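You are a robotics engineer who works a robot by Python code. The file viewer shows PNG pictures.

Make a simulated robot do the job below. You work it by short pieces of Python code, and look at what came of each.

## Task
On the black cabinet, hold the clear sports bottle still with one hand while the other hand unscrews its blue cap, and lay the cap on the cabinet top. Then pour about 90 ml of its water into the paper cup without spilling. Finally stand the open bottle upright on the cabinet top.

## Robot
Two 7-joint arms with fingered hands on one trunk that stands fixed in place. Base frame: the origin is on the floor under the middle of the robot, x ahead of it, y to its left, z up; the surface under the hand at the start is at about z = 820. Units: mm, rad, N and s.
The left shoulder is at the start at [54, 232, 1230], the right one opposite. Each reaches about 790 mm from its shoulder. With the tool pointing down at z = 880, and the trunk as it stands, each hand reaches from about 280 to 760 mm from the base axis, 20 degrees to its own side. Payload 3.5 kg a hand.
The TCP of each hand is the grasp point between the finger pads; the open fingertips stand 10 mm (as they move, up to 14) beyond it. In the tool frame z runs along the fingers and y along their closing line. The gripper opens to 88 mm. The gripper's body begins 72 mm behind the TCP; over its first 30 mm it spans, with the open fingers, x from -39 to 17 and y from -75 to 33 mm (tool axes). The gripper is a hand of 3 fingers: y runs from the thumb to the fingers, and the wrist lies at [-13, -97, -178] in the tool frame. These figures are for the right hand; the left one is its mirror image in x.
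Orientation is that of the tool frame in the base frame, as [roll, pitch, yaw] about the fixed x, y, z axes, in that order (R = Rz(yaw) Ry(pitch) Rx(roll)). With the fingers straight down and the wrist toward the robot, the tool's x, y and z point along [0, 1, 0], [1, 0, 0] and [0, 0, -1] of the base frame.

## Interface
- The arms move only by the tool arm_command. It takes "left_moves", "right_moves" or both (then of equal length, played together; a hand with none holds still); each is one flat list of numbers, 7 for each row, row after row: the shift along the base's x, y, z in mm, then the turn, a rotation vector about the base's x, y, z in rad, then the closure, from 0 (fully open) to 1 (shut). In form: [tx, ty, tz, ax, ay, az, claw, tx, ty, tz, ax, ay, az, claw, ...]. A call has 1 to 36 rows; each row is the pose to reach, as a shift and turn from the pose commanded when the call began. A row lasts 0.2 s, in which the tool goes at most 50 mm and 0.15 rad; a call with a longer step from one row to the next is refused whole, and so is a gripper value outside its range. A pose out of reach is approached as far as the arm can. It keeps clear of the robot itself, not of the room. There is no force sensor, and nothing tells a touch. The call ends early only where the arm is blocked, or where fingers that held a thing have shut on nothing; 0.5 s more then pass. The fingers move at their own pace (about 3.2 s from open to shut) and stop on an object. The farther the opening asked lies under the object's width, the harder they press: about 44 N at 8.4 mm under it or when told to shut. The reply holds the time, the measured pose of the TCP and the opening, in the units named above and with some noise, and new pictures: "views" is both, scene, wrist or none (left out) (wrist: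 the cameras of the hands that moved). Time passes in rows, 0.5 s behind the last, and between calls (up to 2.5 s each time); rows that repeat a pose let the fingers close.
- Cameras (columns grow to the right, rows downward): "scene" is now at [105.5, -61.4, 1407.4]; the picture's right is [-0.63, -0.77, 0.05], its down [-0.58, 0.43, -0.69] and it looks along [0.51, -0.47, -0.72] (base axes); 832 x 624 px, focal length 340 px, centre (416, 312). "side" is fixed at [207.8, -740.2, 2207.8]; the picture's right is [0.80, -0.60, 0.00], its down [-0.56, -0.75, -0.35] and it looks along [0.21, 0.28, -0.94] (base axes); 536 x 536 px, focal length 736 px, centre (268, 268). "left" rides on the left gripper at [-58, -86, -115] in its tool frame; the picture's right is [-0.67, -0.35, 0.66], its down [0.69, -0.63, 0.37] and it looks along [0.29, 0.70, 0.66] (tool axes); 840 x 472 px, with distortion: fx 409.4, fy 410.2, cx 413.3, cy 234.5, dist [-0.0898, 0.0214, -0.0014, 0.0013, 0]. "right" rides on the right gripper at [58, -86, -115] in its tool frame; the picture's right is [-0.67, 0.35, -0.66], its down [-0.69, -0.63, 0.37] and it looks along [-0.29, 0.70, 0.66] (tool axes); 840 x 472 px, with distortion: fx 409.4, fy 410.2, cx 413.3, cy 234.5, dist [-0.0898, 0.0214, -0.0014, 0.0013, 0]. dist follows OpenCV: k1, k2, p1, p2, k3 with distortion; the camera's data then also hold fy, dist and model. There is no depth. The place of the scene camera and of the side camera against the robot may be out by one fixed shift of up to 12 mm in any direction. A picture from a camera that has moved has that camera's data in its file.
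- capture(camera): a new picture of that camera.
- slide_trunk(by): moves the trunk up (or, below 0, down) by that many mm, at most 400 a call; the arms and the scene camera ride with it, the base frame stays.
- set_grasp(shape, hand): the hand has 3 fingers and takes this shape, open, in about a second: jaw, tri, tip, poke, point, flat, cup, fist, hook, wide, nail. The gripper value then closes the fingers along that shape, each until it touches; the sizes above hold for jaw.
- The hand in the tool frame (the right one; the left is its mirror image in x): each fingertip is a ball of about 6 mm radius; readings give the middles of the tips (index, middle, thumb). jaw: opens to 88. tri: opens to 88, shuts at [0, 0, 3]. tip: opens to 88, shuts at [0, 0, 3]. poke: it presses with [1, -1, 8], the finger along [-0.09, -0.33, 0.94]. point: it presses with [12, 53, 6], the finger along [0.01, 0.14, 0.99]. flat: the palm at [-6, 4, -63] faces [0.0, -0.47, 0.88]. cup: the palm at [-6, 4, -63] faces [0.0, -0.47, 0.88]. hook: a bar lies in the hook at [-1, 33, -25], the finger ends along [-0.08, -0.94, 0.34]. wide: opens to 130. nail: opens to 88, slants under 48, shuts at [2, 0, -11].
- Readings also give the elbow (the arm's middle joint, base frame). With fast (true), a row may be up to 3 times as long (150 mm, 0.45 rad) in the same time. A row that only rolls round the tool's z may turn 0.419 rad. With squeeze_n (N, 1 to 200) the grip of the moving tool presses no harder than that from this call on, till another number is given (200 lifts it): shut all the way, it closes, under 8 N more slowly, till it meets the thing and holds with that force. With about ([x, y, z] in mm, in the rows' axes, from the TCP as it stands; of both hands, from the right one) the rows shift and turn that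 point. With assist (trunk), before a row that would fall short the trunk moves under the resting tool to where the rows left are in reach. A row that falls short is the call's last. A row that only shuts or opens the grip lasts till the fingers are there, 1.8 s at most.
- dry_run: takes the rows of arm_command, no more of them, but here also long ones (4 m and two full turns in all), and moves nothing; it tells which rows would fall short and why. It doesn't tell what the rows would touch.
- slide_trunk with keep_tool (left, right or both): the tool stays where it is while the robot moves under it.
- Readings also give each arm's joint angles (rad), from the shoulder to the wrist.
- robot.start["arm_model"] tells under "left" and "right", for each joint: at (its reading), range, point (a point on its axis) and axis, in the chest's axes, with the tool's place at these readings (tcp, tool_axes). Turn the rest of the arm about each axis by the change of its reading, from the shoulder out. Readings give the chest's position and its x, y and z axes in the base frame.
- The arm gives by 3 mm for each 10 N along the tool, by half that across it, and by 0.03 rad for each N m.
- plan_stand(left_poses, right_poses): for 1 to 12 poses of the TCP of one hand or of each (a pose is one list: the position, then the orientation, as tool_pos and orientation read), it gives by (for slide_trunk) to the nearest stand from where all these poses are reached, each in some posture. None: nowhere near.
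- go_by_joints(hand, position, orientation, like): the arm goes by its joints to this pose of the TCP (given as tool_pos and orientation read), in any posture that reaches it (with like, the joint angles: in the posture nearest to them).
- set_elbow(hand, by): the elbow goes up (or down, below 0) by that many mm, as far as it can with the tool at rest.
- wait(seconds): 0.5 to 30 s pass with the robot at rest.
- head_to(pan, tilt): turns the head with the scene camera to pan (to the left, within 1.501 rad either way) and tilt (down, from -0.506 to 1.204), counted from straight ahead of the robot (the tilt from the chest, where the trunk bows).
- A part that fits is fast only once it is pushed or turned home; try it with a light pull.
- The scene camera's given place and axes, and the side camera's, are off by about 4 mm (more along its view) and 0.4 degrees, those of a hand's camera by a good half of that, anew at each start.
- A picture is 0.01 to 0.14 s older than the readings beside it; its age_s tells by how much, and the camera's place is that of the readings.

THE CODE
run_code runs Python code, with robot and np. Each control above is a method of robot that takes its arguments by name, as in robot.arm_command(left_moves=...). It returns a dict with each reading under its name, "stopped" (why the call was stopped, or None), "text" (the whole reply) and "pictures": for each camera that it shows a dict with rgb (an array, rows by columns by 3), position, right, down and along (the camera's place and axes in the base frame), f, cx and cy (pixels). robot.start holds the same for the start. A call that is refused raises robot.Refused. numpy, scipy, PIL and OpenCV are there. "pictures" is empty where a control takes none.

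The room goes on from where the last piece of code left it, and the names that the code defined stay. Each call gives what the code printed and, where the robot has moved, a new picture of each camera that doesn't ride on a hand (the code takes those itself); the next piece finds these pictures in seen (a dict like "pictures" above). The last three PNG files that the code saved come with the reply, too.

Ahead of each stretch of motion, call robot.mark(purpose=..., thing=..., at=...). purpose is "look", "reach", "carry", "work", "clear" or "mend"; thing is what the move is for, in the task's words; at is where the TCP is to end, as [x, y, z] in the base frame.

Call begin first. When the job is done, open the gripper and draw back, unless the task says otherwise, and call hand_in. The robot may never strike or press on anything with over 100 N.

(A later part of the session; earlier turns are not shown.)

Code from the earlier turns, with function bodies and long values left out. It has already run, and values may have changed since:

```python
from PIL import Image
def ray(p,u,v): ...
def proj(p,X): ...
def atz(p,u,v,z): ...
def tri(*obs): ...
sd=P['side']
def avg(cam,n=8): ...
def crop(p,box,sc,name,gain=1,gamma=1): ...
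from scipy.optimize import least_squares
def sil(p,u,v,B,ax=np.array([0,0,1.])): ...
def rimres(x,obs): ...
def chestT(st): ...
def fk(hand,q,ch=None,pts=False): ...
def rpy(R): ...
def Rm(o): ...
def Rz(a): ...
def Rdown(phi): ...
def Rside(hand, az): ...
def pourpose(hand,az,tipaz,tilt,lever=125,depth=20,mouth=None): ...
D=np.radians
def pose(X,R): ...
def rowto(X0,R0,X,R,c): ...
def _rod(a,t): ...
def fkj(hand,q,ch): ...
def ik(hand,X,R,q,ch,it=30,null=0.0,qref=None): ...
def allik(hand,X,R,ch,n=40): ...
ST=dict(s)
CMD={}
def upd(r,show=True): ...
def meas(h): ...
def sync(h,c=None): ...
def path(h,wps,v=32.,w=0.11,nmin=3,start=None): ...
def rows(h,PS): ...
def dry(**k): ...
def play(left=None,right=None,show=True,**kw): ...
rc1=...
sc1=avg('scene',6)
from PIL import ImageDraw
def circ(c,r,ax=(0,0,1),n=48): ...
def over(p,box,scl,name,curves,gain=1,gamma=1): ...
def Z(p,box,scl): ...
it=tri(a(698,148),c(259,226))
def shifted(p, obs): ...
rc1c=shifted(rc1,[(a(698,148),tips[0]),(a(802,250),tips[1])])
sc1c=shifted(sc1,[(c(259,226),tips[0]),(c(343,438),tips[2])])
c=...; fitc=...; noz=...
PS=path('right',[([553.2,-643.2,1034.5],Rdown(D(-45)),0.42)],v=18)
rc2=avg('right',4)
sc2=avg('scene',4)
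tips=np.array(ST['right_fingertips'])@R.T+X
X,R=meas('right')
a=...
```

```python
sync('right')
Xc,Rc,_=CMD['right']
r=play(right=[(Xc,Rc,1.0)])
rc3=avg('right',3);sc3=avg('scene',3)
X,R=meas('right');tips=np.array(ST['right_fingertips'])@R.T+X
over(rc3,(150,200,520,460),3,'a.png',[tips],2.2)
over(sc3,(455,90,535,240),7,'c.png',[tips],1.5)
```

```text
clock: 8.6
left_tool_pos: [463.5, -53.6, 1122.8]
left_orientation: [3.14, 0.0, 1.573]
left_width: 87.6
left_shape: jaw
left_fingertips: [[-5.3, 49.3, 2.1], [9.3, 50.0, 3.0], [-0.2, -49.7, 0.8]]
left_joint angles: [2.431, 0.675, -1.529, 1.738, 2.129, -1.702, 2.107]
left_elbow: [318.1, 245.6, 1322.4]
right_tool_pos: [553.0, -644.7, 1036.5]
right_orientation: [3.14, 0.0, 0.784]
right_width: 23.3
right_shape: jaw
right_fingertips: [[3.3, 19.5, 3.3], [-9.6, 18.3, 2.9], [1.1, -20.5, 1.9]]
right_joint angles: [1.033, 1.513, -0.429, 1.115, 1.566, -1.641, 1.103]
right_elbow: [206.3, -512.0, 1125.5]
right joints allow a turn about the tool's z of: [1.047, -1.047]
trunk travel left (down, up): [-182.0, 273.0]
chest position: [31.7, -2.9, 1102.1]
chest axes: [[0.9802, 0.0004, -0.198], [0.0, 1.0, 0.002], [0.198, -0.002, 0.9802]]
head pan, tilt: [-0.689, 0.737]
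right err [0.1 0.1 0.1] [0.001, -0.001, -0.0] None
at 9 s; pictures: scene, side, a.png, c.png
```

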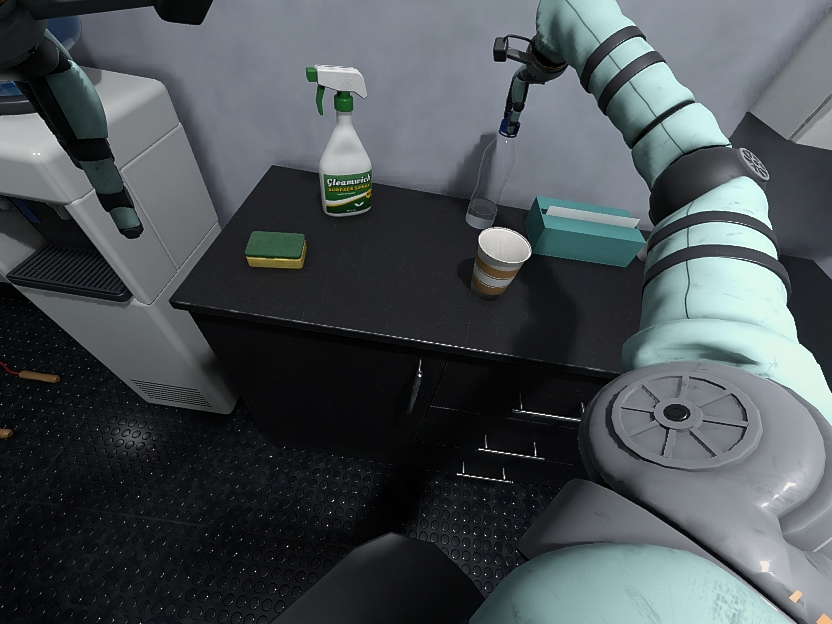

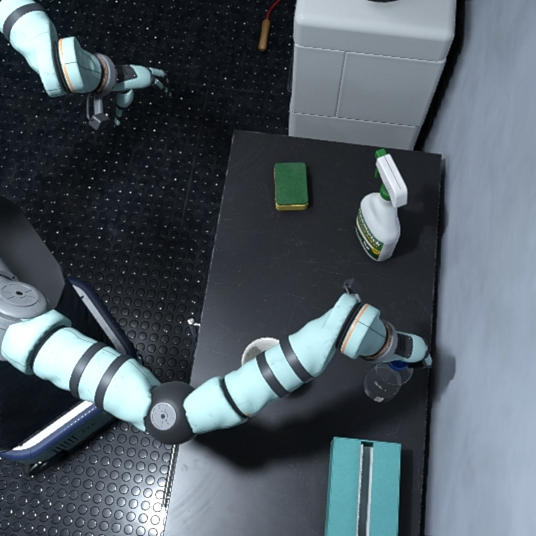

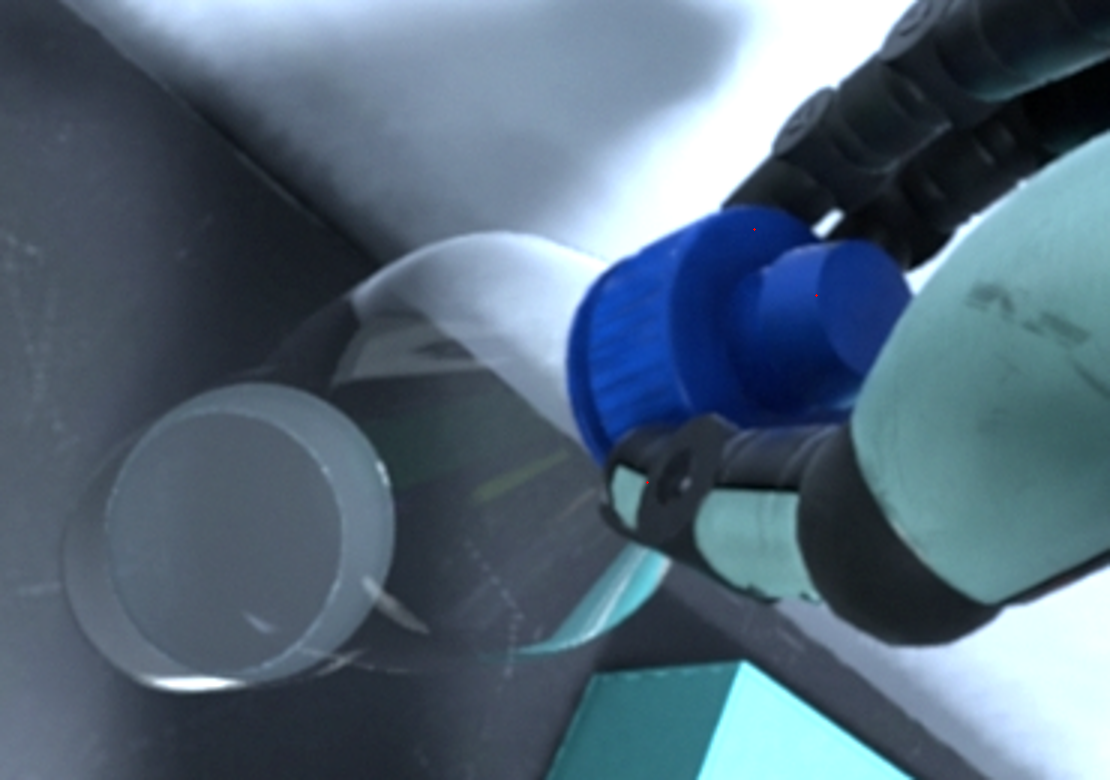

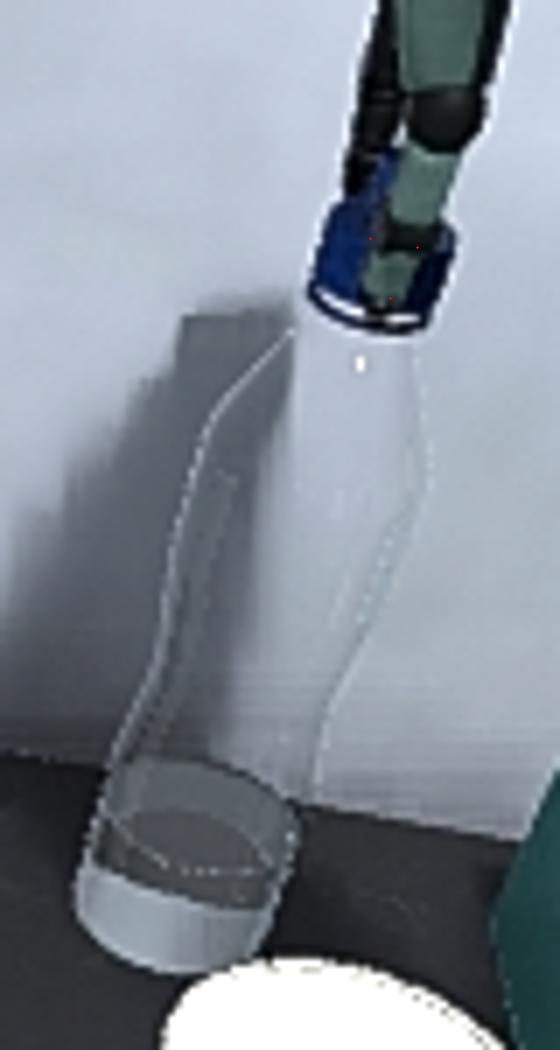

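```python
ch=chestT(ST);ZC=1036.4
def dryw(h,wps):
    r=robot.dry_run(**{h+'_moves':rows(h,wps)});return r['text'].split('\n')[0]
for B in([530,-270],[510,-300]):
  for a0 in(-45,-60):
    w=[([553,-640,ZC+25],Rdown(D(-45)),1),([*B,ZC],Rdown(D(a0)),1)]+[([*B,ZC],Rdown(D(a)),1) for a in range(-30,170,10)]
    print(B,a0,dryw('right',w)[:400])
for az in(-70,-80,-90):
    R=Rside('left',D(az));Xl=np.array([530,-270,912])+20*R[:,2]
    print(az,dryw('left',[(Xl-100*R[:,2],R,0),(Xl,R,0)])[:400])
    for o in allik('left',Xl,R,ch,20): print('  ',o[0],o[1].round())
```

```text
[530, -270] -45 right hand would fall short: row 17, 18, 19, 20, 21, 22 (row 17: joint 5 at its end (1 is at the shoulder); short by 2.0 mm and 0.087 rad; another posture of the arm reaches the last pose; with assist the robot looks for a place from which the rows are in reach)
[530, -270] -60 right hand would fall short: row 17, 18, 19, 20, 21, 22 (row 17: joint 5 at its end (1 is at the shoulder); short by 2.0 mm and 0.087 rad; another posture of the arm reaches the last pose; with assist the robot looks for a place from which the rows are in reach)
[510, -300] -45 right hand would fall short: row 17, 18, 19, 20, 21, 22 (row 17: joint 5 at its end (1 is at the shoulder); short by 2.0 mm and 0.175 rad; another posture of the arm reaches the last pose; with assist the robot looks for a place from which the rows are in reach)
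[510, -300] -60 right hand would fall short: row 17, 18, 19, 20, 21, 22 (row 17: joint 5 at its end (1 is at the shoulder); short by 1.0 mm and 0.175 rad; another posture of the arm reaches the last pose; with assist the robot looks for a place from which the rows are in reach)
-70 left hand would fall short: row 2 (row 2: the arm would meet the robot's body; short by 12.0 mm and 0.0 rad; another posture of the arm reaches the last pose; with assist the robot looks for a place from which the rows are in reach)
   [ 0.81 -0.38 -0.65  1.1  -0.95 -0.51  2.86] [221.  85. 876.]
   [ 1.52 -0.06 -1.62  1.13 -0.12 -1.19 -2.39] [ 348.  113. 1003.]
   [ 1.85 -0.15 -2.05  1.12  0.27 -1.32 -1.95] [ 344.   68. 1077.]
   [ 1.06 -0.17 -1.03  1.12  2.06  0.83 -0.29] [285. 118. 905.]
   [ 1.48 -0.05 -1.57  1.13  2.34  1.17  0.07] [345. 115. 995.]
-80 every row is in reach
   [ 0.86 -0.27 -0.69  1.14 -0.65 -0.35  2.61] [243. 109. 876.]
   [ 1.52  0.02 -1.63  1.16 -0.31 -0.96 -2.36] [ 358.  133. 1008.]
   [ 1.86 -0.08 -2.09  1.15  0.02 -1.15 -1.87] [ 354.   84. 1084.]
   [ 0.96 -0.18 -0.85  1.14  2.22  0.46 -0.44] [269. 125. 887.]
   [ 1.57  0.02 -1.7   1.16  2.34  1.    0.33] [ 361.  127. 1020.]
-90 every row is in reach
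   [ 0.95 -0.16 -0.76  1.12 -0.24 -0.19  2.33] [273. 132. 887.]
   [ 1.21  0.02 -1.17  1.13 -0.74 -0.43 -2.82] [328. 157. 936.]
   [ 1.49  0.07 -1.58  1.13 -0.62 -0.7  -2.29] [ 362.  150. 1003.]
   [ 1.85 -0.03 -2.11  1.12 -0.28 -1.   -1.73] [ 362.   98. 1084.]
   [ 0.82 -0.34 -0.46  1.11 -2.57  0.25 -2.22] [231.  97. 875.]
   [ 1.07 -0.06 -0.95  1.12  2.36  0.28 -0.27] [300. 148. 906.]
   [ 1.66  0.05 -1.83  1.13  2.22  0.85  0.67] [ 369.  131. 1043.]
at 9 s; pictures: scene, side
```

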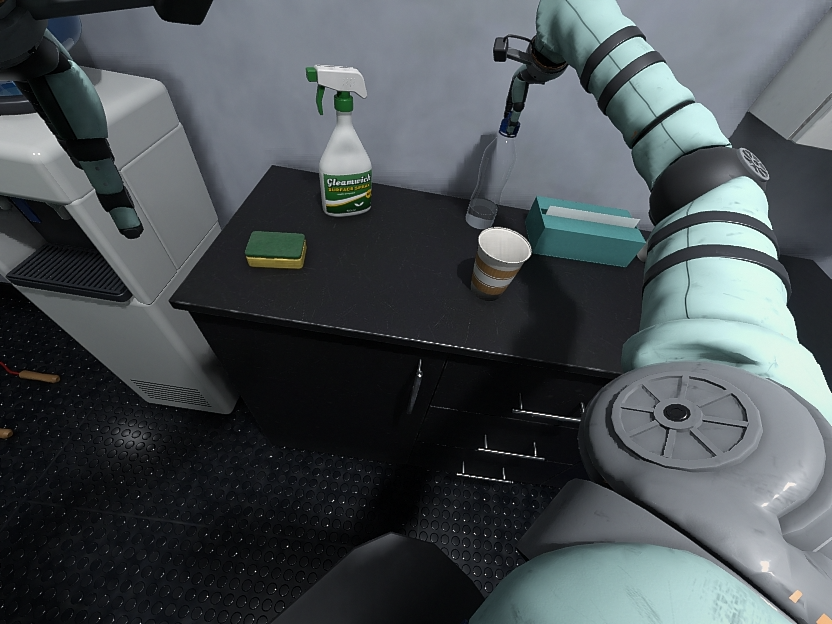

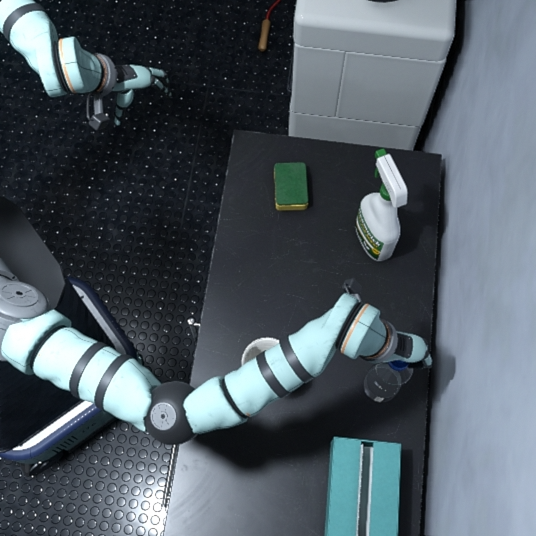

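```python
B1=np.array([535.,-255]);A0=-58
sync('left');CMD['right'][2]=1.0
RL=Rside('left',D(-84));XL=np.array([*B1,917])+20*RL[:,2]
wr=[([552,-632,ZC+22],Rdown(D(-45)),1),([546,-480,ZC+35],Rdown(D(-50)),1),([536,-272,ZC+24],Rdown(D(A0)),1),([*B1,ZC+8],Rdown(D(A0)),1)]
PR=path('right',wr,v=20)+[(np.array([*B1,ZC+z]),Rdown(D(A0)),1) for z in(4,1,-1)]
PL=path('left',[(XL-110*RL[:,2],RL,0)],nmin=len(PR)-3);PL+=[PL[-1]]*(len(PR)-len(PL))
print(len(PR),len(PL))
if dry(left=PL+[(XL,RL,0)],right=PR+[PR[-1]]):
    robot.mark(purpose='carry',thing='clear sports bottle',at=[535,-255,1035])
    r=play(left=PL,right=PR)
    lc4=avg('left',6);Image.fromarray(lc4['rgb']).save('l.png')
    rc4=avg('right',3);Image.fromarray(rc4['rgb']).save('r.png')
```

```text
26 26
DRY every row is in reach
clock: 14.9
left_tool_pos: [527.0, -164.7, 918.7]
left_orientation: [1.926, 1.568, 0.456]
left_width: 87.7
left_shape: jaw
left_fingertips: [[-5.3, 49.3, 2.1], [9.3, 50.0, 3.0], [-0.2, -49.7, 0.8]]
left_joint angles: [0.81, 0.216, -0.841, 1.632, -0.171, -0.44, 2.531]
left_elbow: [272.6, 249.5, 861.2]
right_tool_pos: [534.9, -253.4, 1036.6]
right_orientation: [3.136, 0.006, 0.558]
right_width: 19.0
right_shape: jaw
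right_fingertips: [[4.9, 18.0, 2.4], [-9.6, 18.3, 2.9], [-1.2, -18.5, 2.0]]
right_joint angles: [2.0, 1.197, -1.52, 1.873, 2.18, -2.276, 2.852]
right_elbow: [309.2, -413.3, 1229.4]
left joints allow a turn about the tool's z of: [2.269, -1.396]
right joints allow a turn about the tool's z of: [0.698, -2.793]
trunk travel left (down, up): [-182.0, 273.0]
chest position: [33.0, -1.2, 1103.1]
chest axes: [[0.9802, 0.0001, -0.1982], [0.0, 1.0, 0.0007], [0.1982, -0.0007, 0.9802]]
head pan, tilt: [-0.689, 0.737]
left err [1.41 0.79 1.7 ] [0.001, -0.003, -0.004] None
right err [-0.1  1.6  1.2] [-0.008, 0.002, -0.0] None
at 15 s; pictures: scene, side, l.png, r.png
```

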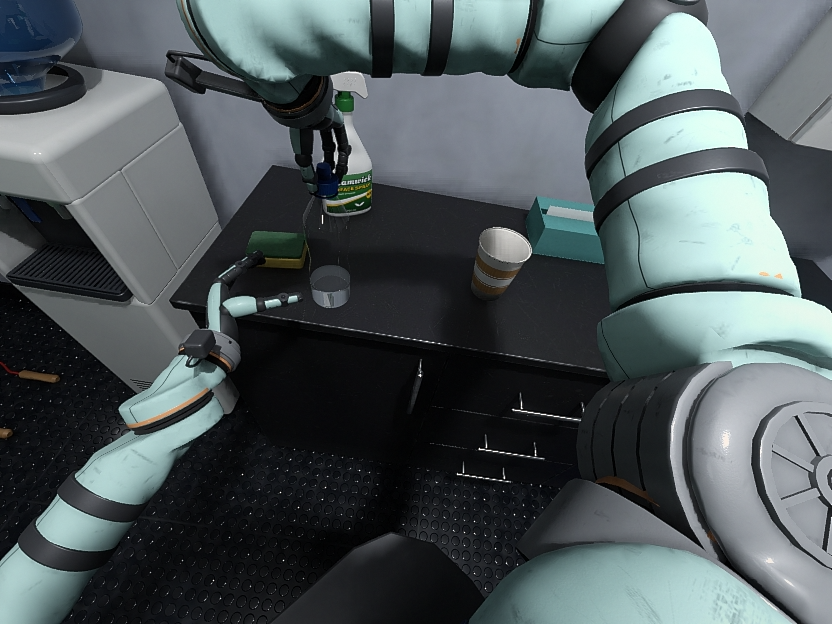

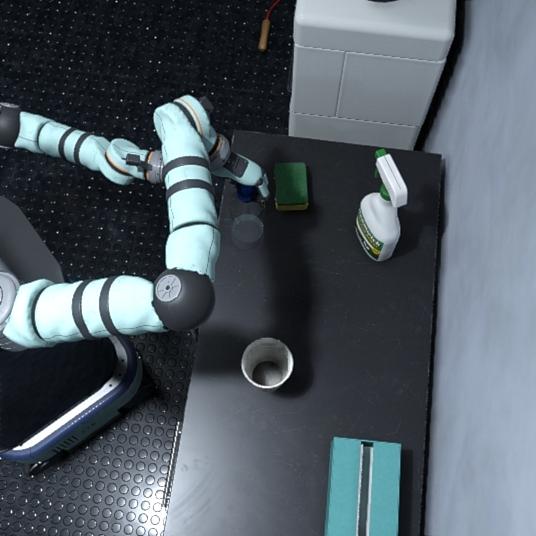

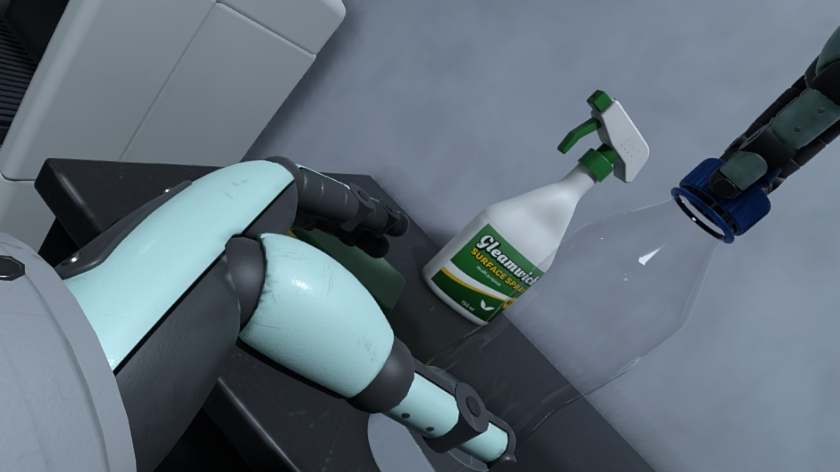

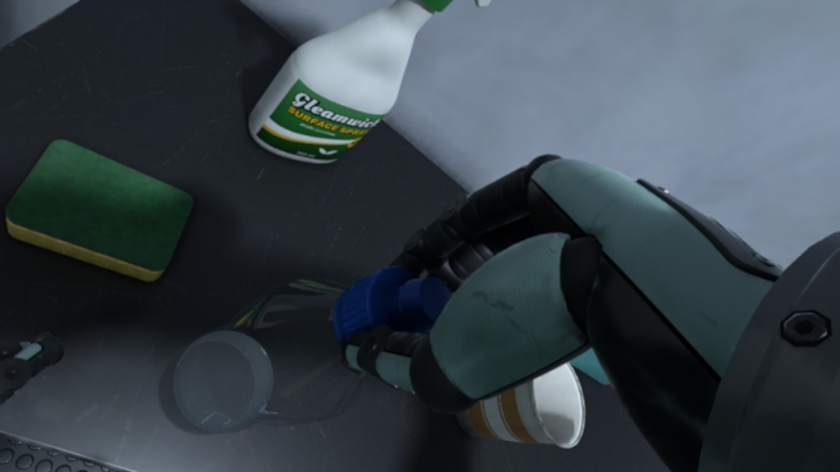

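```python
lc4=avg('left',16);sc4=avg('scene',16);sd4=avg('side',6);rc4=avg('right',10)
def stretch(p,box,scl,name,lo=None,hi=None,curves=()):
    a=p['rgb'][box[1]:box[3],box[0]:box[2]].astype(float)
    lo=np.percentile(a,1) if lo is None else lo;hi=np.percentile(a,99) if hi is None else hi
    im=Image.fromarray((np.clip((a-lo)/(hi-lo),0,1)*255).astype(np.uint8));im=im.resize((int(im.width*scl),int(im.height*scl)),Image.BICUBIC);d=ImageDraw.Draw(im)
    for c in curves:
        for u,v in (proj(p,c)+.5-box[:2])*scl: d.ellipse([u-1,v-1,u+1,v+1],fill=(255,0,0))
    im.save(name)
stretch(lc4,(420,140,790,472),3,'a.png',20,170)
stretch(sc4,(290,155,370,315),7,'b.png',10,130)
stretch(lc4,(650,130,800,270),7,'c.png',0,150)
```

```text
at 15 s; pictures: a.png, b.png, c.png
```

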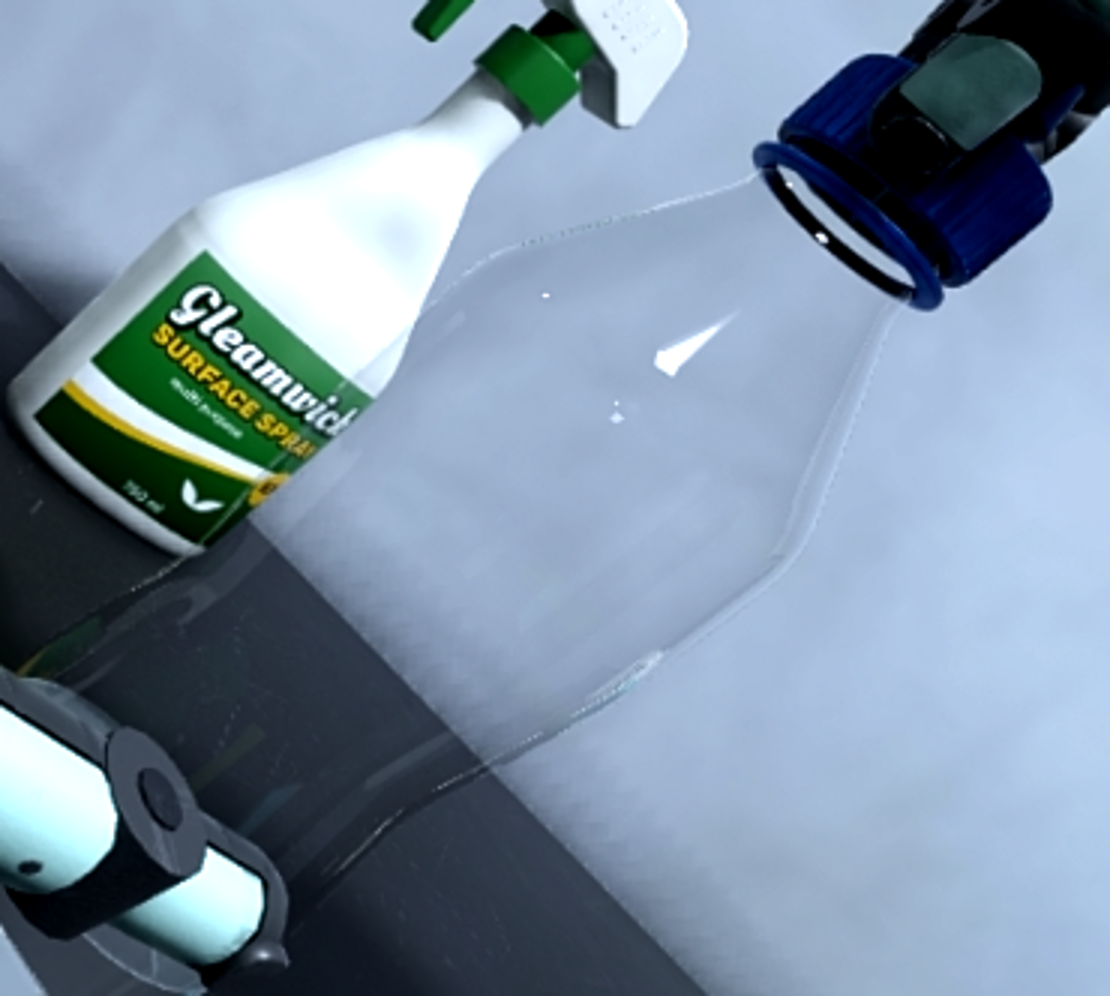

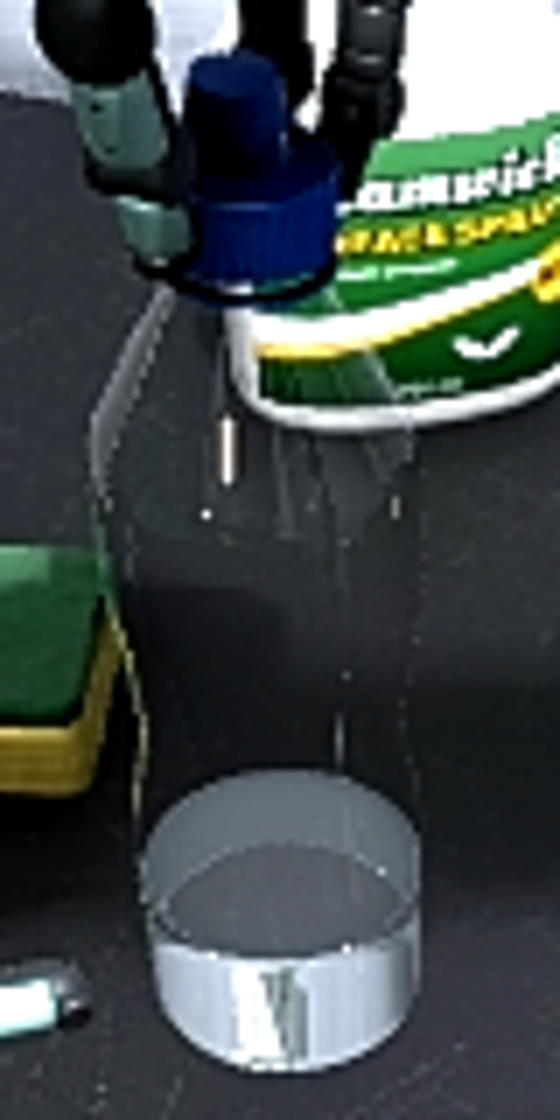

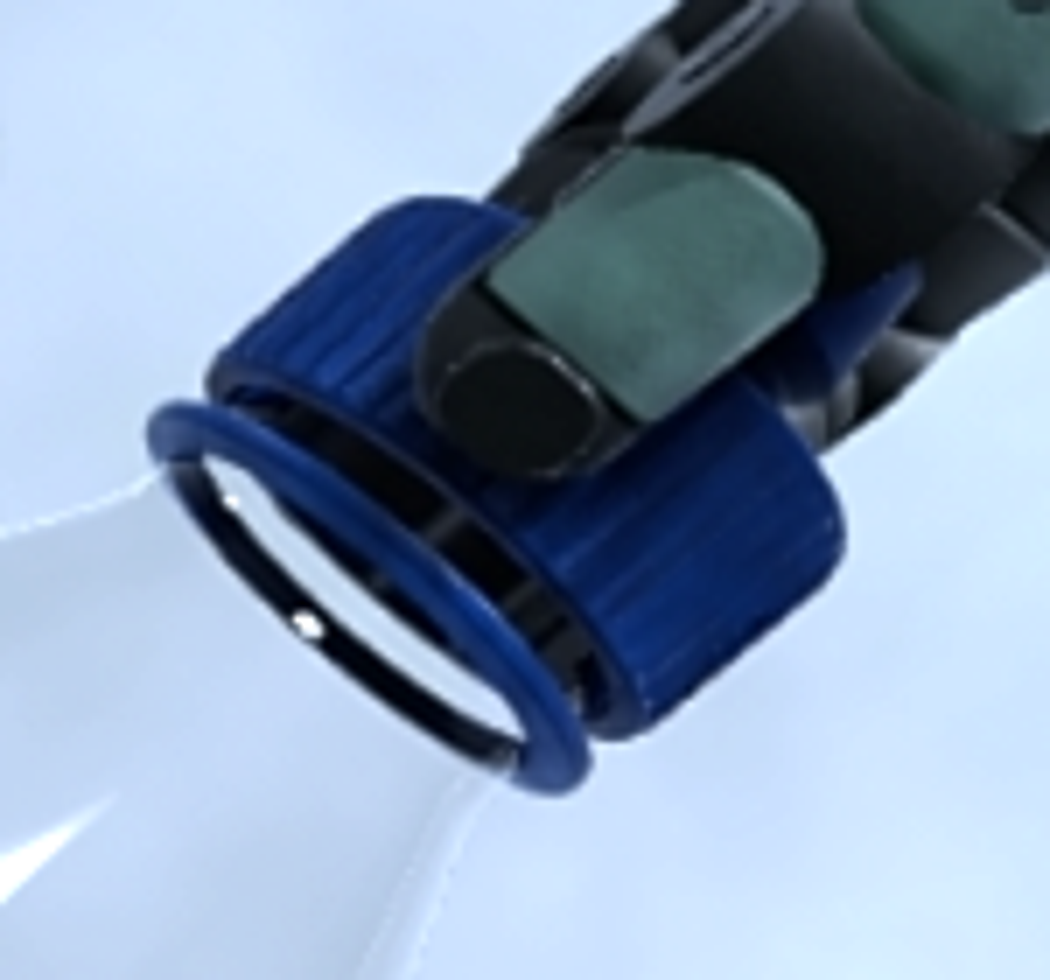

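```python
a=Z(lc4,(420,140),3);b=Z(sc4,(290,155),7);c=Z(lc4,(650,130),7)
Bb=np.array([534.,-254,822])
print('left cam')
for q in[(20,668),(100,605),(165,575),(205,540),(250,487),(345,378),(430,305),(480,262),(510,248),(620,216),(735,184),(758,174)]: print(np.round(sil(*a(*q),Bb),1),end=' ')
print()
for q in[(290,920),(340,872),(395,820),(440,790),(495,765),(575,722),(665,660),(775,582),(797,552),(840,445),(885,335),(903,307)]: print(np.round(sil(*a(*q),Bb),1),end=' ')
print('\ncap')
for q in[(148,420),(210,360),(385,205),(580,785),(650,725),(842,565)]: print(np.round(sil(*c(*q),Bb),1),end=' ')
print('\nscene')
for q in[(152,980),(138,870),(135,800),(140,730),(115,640),(92,520),(92,420),(160,292)]: print(np.round(sil(*b(*q),Bb),1),end=' ')
print()
for q in[(424,960),(422,860),(420,790),(410,720),(416,640),(422,500),(412,410),(332,285)]: print(np.round(sil(*b(*q),Bb),1),end=' ')
wt=[b(*q) for q in[(280,768),(350,778),(405,815),(422,865),(405,918),(345,950),(280,959),(200,948),(155,918),(139,870),(160,818),(210,782)]]
wb=[b(*q) for q in[(290,843),(350,853),(400,890),(424,960),(405,1018),(350,1058),(285,1069),(215,1055),(168,1015),(152,965),(180,890),(230,853)]]
def res(x,z0):
    return np.r_[[np.linalg.norm(atz(*q,z0+x[2])[:2]-x[:2])-x[3] for q in wt],[np.linalg.norm(atz(*q,z0)[:2]-x[:2])-x[4] for q in wb]]
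for z0 in(822,826):
    f=least_squares(res,[534,-254,35,33,33],args=(z0,));print('\n',f.x,np.abs(f.fun).max(),np.pi*f.x[3]*f.x[4]*f.x[2]/1000)
stretch(rc4,(145,265,385,445),5,'a.png',20,100)
```

```text
left cam
[-33.7  42.2] [-32.8  63.3] [-29.2  76.8] [-29.2  87.1] [-31. 100.] [-34.1 125.7] [-33.7 144.6] [-33.4 155.4] [-31.8 160.4] [-23.8 176.1] [-15.6 191.8] [-14.5 195.2] 
[30.5 55.8] [28.9 68.5] [27.3 82. ] [27.7 91.4] [ 29.6 101.5] [ 31.5 116.1] [ 32.1 133.2] [ 32.8 153.2] [ 31.4 158.5] [ 23.5 174. ] [ 15.5 190.1] [ 14.1 194.8] 
cap
[-17.6 197.3] [-17.9 202.8] [-17.7 217.3] [ 17.2 198.1] [ 17.1 203.5] [ 17.1 218. ] 
scene
[-46.6   6.7] [-45.5  45.5] [-43.6  67.9] [-40.2  88.7] [-42.4 115.1] [-43.1 146.9] [-40.  170.5] [-24.2 197.3] 
[20.6  3.3] [21. 40.] [21.1 63.7] [19.4 85.8] [ 21.4 109.7] [ 23.6 147.9] [ 22.2 170.1] [  7.8 198. ] 
 [ 546.54 -246.39   32.98   33.7    37.04] 3.292880457946069 129.33403715360248

 [ 543.27 -244.79   32.7    33.42   36.72] 3.264712206363548 126.04325625727803
at 15 s; pictures: a.png
```

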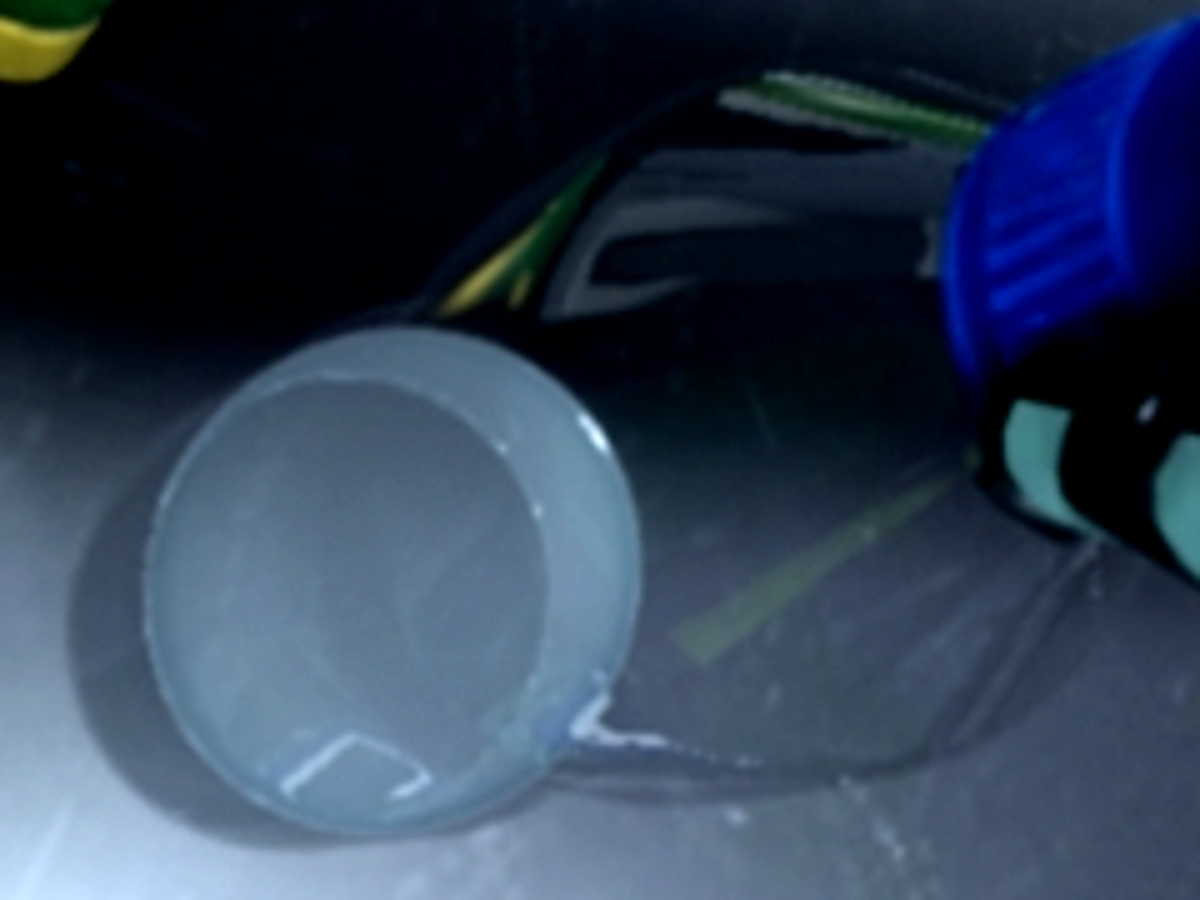

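```python
wb2=[b(*q) for q in[(424,960),(405,1018),(350,1058),(285,1069),(215,1055),(168,1015),(152,965)]]
def fitw(wt,wb,z0,x0,dr=None):
    def res(x): return np.r_[[np.linalg.norm(atz(*q,z0+x[2])[:2]-x[:2])-x[3] for q in wt],[np.linalg.norm(atz(*q,z0)[:2]-x[:2])-(x[4] if dr is None else x[3]+dr) for q in wb]]
    f=least_squares(res,[*x0,35,33,33]);print(f.x,np.abs(f.fun).max().round(2),'V',round(np.pi*f.x[3]**2*f.x[2]/1000,1))
fitw(wt,wb2,826,[540,-250]);fitw(wt,wb2,826,[540,-250],0)
a=Z(rc4,(145,265),5)
wt_r=[a(*q) for q in[(410,325),(520,358),(610,450),(642,570),(615,700),(520,795),(380,835),(250,797),(175,700),(145,590),(175,470),(280,362)]]
wb_r=[a(*q) for q in[(110,490),(68,630),(100,745),(190,825),(300,848)]]
fitw(wt_r,wb_r,821,[535,-255]);fitw(wt_r,wb_r,821,[535,-255],0)
b1=Z(rc1,(155,285),6)
fitw([b1(*q) for q in[(415,310),(540,345),(625,440),(655,550),(620,690),(530,790),(400,835),(148,560),(180,450),(270,355)]],[b1(*q) for q in[(300,843),(160,795),(78,620),(110,500)]],821,[552,-645],0)
# tips in the fixed cameras
def tipsof(h):
    X,R=meas(h);return np.array(ST[h+'_fingertips'])@R.T+X
stretch(sc4,(235,150,365,320),6,'b.png',10,130,[tipsof('left'),tipsof('right')])
stretch(lc4,(350,390,540,472),6,'a.png',20,150,[circ([534,-254,821],33.3),circ([534,-254,861],33)])
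```

```text
[ 538.75 -242.53   37.87   33.01   33.55] 1.63 V 129.7
[ 538.3  -242.28   38.38   33.09   33.  ] 1.68 V 132.0
[ 533.79 -248.91   40.81   32.6    33.41] 0.93 V 136.2
[ 533.8  -247.6    44.47   32.26   33.  ] 0.81 V 145.4
[ 551.9  -649.58   35.99   33.1    33.  ] 0.43 V 123.9
at 15 s; pictures: b.png, a.png
```

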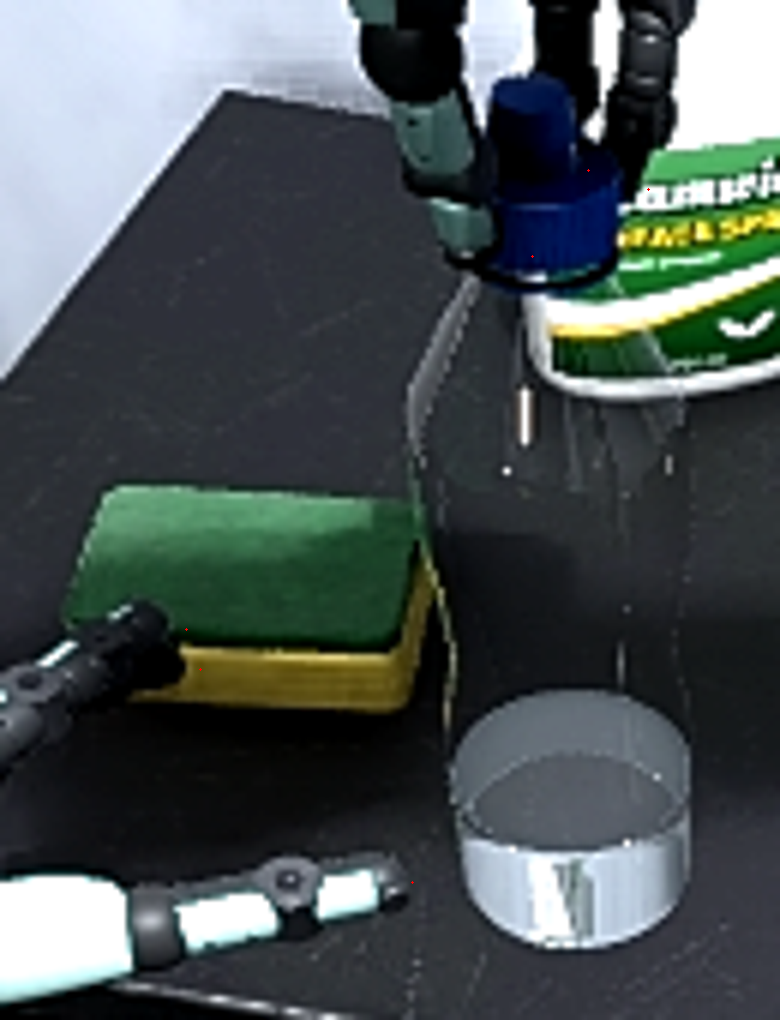

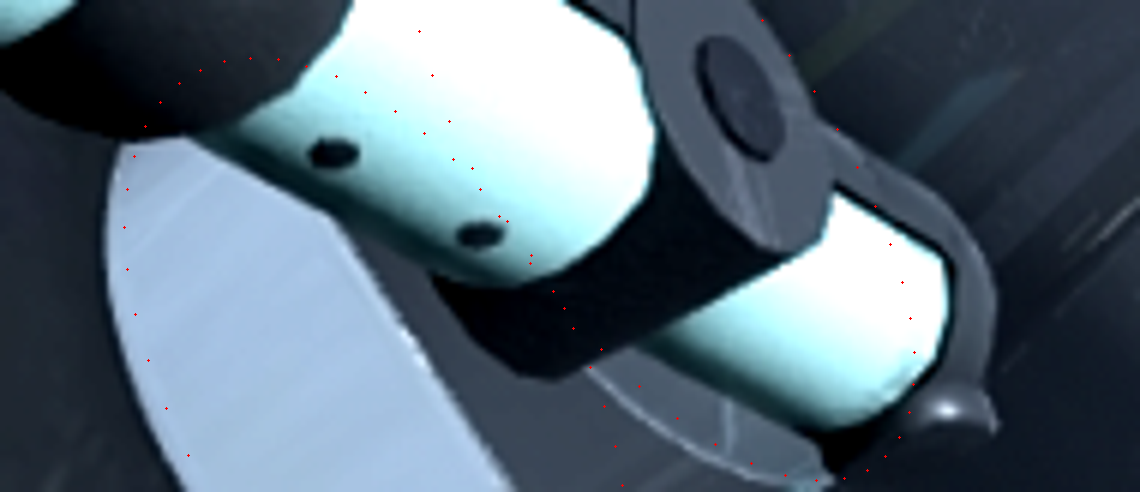

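```python
sync('left');CMD['left'][1]=RL
XL=np.array([533.5,-250,908])+12*RL[:,2]
PL=path('left',[(XL,RL,0.08)],v=22)
Xr=CMD['right'][0]+[-1.5,4.5,-1]
PR=path('right',[(Xr,CMD['right'][1],1)],nmin=len(PL))
if dry(left=PL,right=PR):
    robot.mark(purpose='reach',thing='clear sports bottle',at=XL.round().tolist())
    r=play(left=PL,right=PR)
    lc5=avg('left',6);Image.fromarray(lc5['rgb']).save('l.png')
    rc5=avg('right',6);stretch(rc5,(100,230,420,472),3.5,'r.png',15,110,[tipsof('left')])
```

```text
DRY every row is in reach
clock: 16.7
left_tool_pos: [535.3, -263.6, 907.8]
left_orientation: [1.273, 1.568, -0.199]
left_width: 78.7
left_shape: jaw
left_fingertips: [[-5.0, 42.3, 3.9], [9.1, 46.4, 4.1], [-0.6, -47.4, 2.1]]
left_joint angles: [0.92, -0.093, -0.817, 1.236, -0.494, -0.344, 2.686]
left_elbow: [270.3, 154.1, 879.0]
right_tool_pos: [532.4, -250.0, 1035.7]
right_orientation: [3.136, 0.003, 0.561]
right_width: 18.8
right_shape: jaw
right_fingertips: [[5.1, 16.4, 3.4], [-9.9, 16.8, 3.1], [-0.7, -21.0, 2.3]]
right_joint angles: [2.009, 1.189, -1.529, 1.883, 2.189, -2.276, 2.871]
right_elbow: [308.9, -409.8, 1230.4]
left joints allow a turn about the tool's z of: [0.0, -2.269]
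right joints allow a turn about the tool's z of: [0.698, -2.793]
trunk travel left (down, up): [-182.0, 273.0]
chest position: [32.9, -1.7, 1103.2]
chest axes: [[0.9802, 0.0003, -0.198], [0.0, 1.0, 0.0012], [0.198, -0.0012, 0.9802]]
head pan, tilt: [-0.689, 0.737]
left err [ 0.55 -1.67 -0.2 ] [-0.001, -0.003, -0.006] None
right err [-1.1  0.5  1.3] [-0.006, -0.0, 0.003] None
at 17 s; pictures: scene, side, l.png, r.png
```

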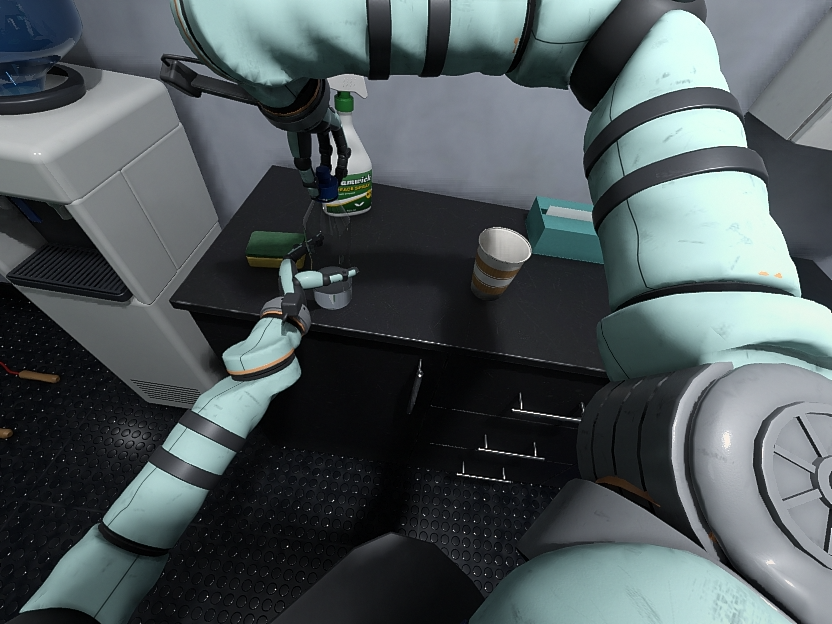

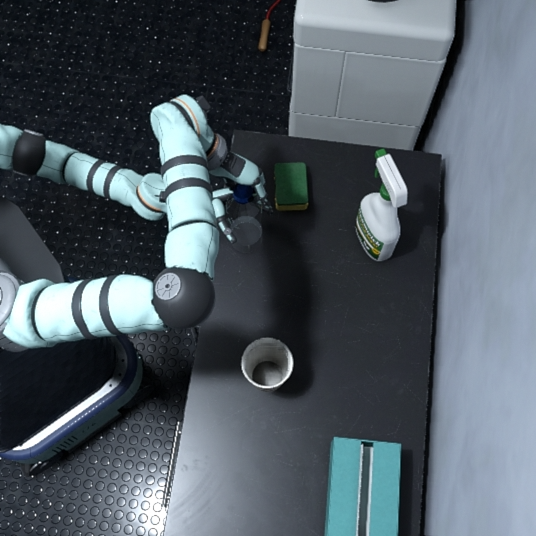

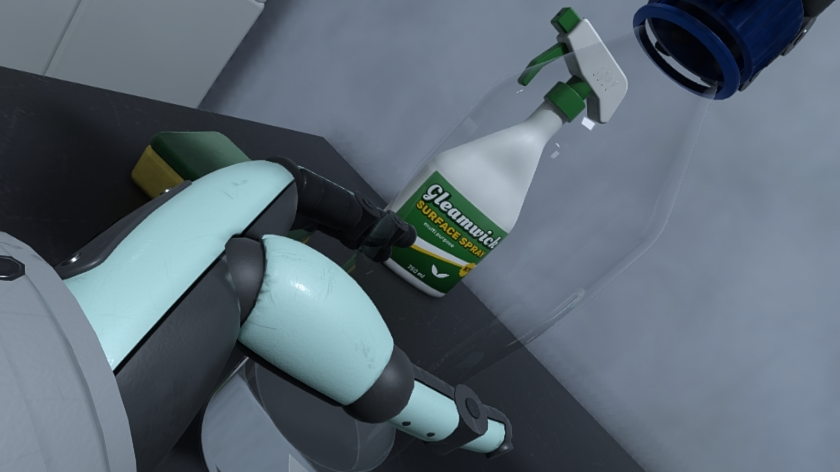

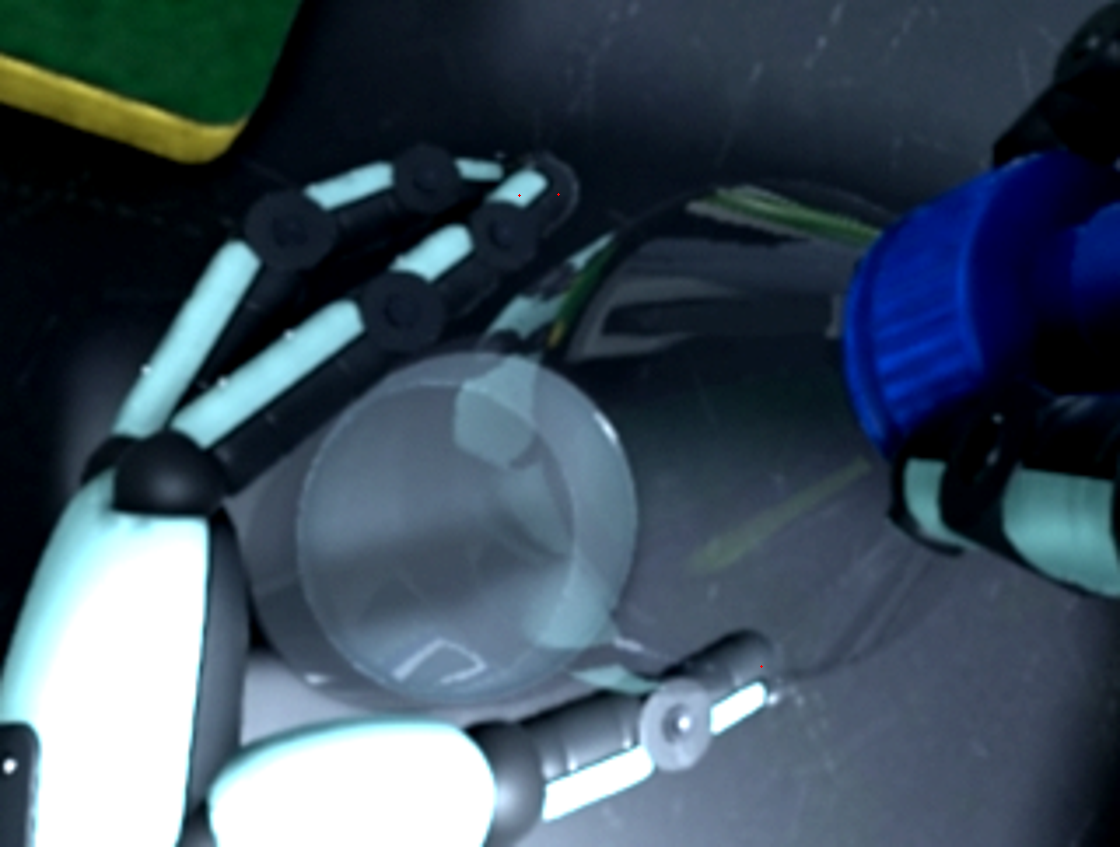

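```python
a=Z(rc5,(100,230),3.5);Xl,Rl=meas('left')
tl=lambda X:(Rl.T@(X-Xl))
for n,q,z in[('idx knuckle',(168,482),920),('idx pip',(398,312),920),('idx dip',(503,234),919),('idx tip',(548,186),913),('idx inner prox',(235,492),915),('idx inner pip',(428,348),914),('idx inner dip',(528,263),913),
  ('mid pip',(288,232),902),('mid dip',(425,178),904),('mid inner pip',(322,262),897),('mid inner dip',(435,210),898),
  ('th tip',(752,665),908),('th dip',(682,723),915),('th mid',(512,785),912),('th inner dip',(668,680),908),('th inner mid',(505,720),908),('th bulb inner',(420,718),910),('th bulb inner2',(280,733),910),('palm',(245,590),912)]:
    print(n,tl(atz(*a(*q),z)))
wt5=[a(*q) for q in[(475,352),(560,380),(620,445),(637,520),(615,610),(550,680),(460,703),(370,675),(310,600),(300,530),(325,440),(390,377)]]
print(fitc(wt5,861),fitc(wt_r,861))
a3=Z(rc3,(150,200),3)
print('ref (upright, cap at tcp)',fitc([a3(*q) for q in[(255,383),(330,405),(382,465),(395,525),(378,595),(320,655),(240,676),(165,655),(118,595),(106,530),(128,455),(185,402)]],861))
a=Z(lc5,(0,0),1)
for q in[(555,54),(500,85),(435,150),(385,212),(712,102),(662,235),(582,300),(520,345)]: print(np.round(sil(*a(*q),np.array([532.,-249,822])),1),end=' ')
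```

```text
idx knuckle [-12.19  24.56 -70.21]
idx pip [-12.14  33.72 -32.25]
idx dip [-11.11  38.92 -11.13]
idx tip [-5.08 44.37  2.73]
idx inner prox [ -7.2   19.51 -62.02]
idx inner pip [ -6.15  27.05 -28.14]
idx inner dip [-5.12 33.34 -6.53]
mid pip [  5.91  54.07 -36.34]
mid dip [  3.94  54.47 -12.75]
mid inner pip [ 10.9   48.16 -31.71]
mid inner dip [  9.92  49.47 -10.96]
th tip [ -0.32 -46.27   0.75]
th dip [ -7.34 -45.34 -17.9 ]
th mid [ -4.34 -38.35 -44.43]
th inner dip [ -0.32 -39.87 -13.82]
th inner mid [ -0.31 -30.28 -39.91]
th bulb inner [ -2.3  -22.62 -51.31]
th bulb inner2 [ -2.29 -13.85 -68.73]
palm [ -4.24   6.38 -65.45]
(array([ 529.31, -250.72,   32.43]), np.float64(0.51)) (array([ 533.71, -249.19,   32.69]), np.float64(0.89))
ref (upright, cap at tcp) (array([ 553.15, -648.15,   32.48]), np.float64(0.5))
[-21.1 173.3] [-26.6 156.4] [-27.7 129.5] [-26.1 103.8] [ 19.9 192.1] [ 37.1 157.2] [ 36.4 129.5] [ 35.  106.5]
at 17 s; pictures: none, as the robot has not moved
```

```python
Xn=CMD['left'][0]+RL@[0,-3,-8]
r=play(left=[(CMD['left'][0]+RL@[0,-1.5,-4],RL,.13),(Xn,RL,.19),(Xn,RL,1.0)])
lc6=avg('left',6);Image.fromarray(lc6['rgb']).save('l.png')
rc6=avg('right',6);stretch(rc6,(100,230,420,472),3.5,'r.png',15,110,[tipsof('left')])
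```

```text
clock: 18.5
left_tool_pos: [529.9, -256.2, 907.1]
left_orientation: [1.788, 1.566, 0.317]
left_width: 43.6
left_shape: jaw
left_fingertips: [[-4.7, 29.7, 3.9], [9.6, 32.6, 2.6], [-1.6, -26.3, 2.9]]
left_joint angles: [0.925, -0.047, -0.866, 1.288, -0.496, -0.389, 2.759]
left_elbow: [276.8, 168.9, 875.5]
right_tool_pos: [532.6, -249.8, 1036.0]
right_orientation: [3.136, 0.003, 0.561]
right_width: 18.9
right_shape: jaw
right_fingertips: [[5.1, 16.4, 3.4], [-8.6, 17.1, 2.9], [0.5, -21.4, 2.0]]
right_joint angles: [2.012, 1.189, -1.527, 1.883, 2.19, -2.278, 2.873]
right_elbow: [308.9, -409.8, 1230.4]
left joints allow a turn about the tool's z of: [0.0, -2.443]
trunk travel left (down, up): [-182.0, 273.0]
chest position: [33.3, -1.8, 1101.2]
chest axes: [[0.98, 0.0002, -0.1988], [0.0, 1.0, 0.0013], [0.1988, -0.0013, 0.98]]
head pan, tilt: [-0.689, 0.737]
left err [-1.03 -1.91 -0.9 ] [0.002, -0.005, -0.005] None
at 18 s; pictures: scene, side, l.png, r.png
```

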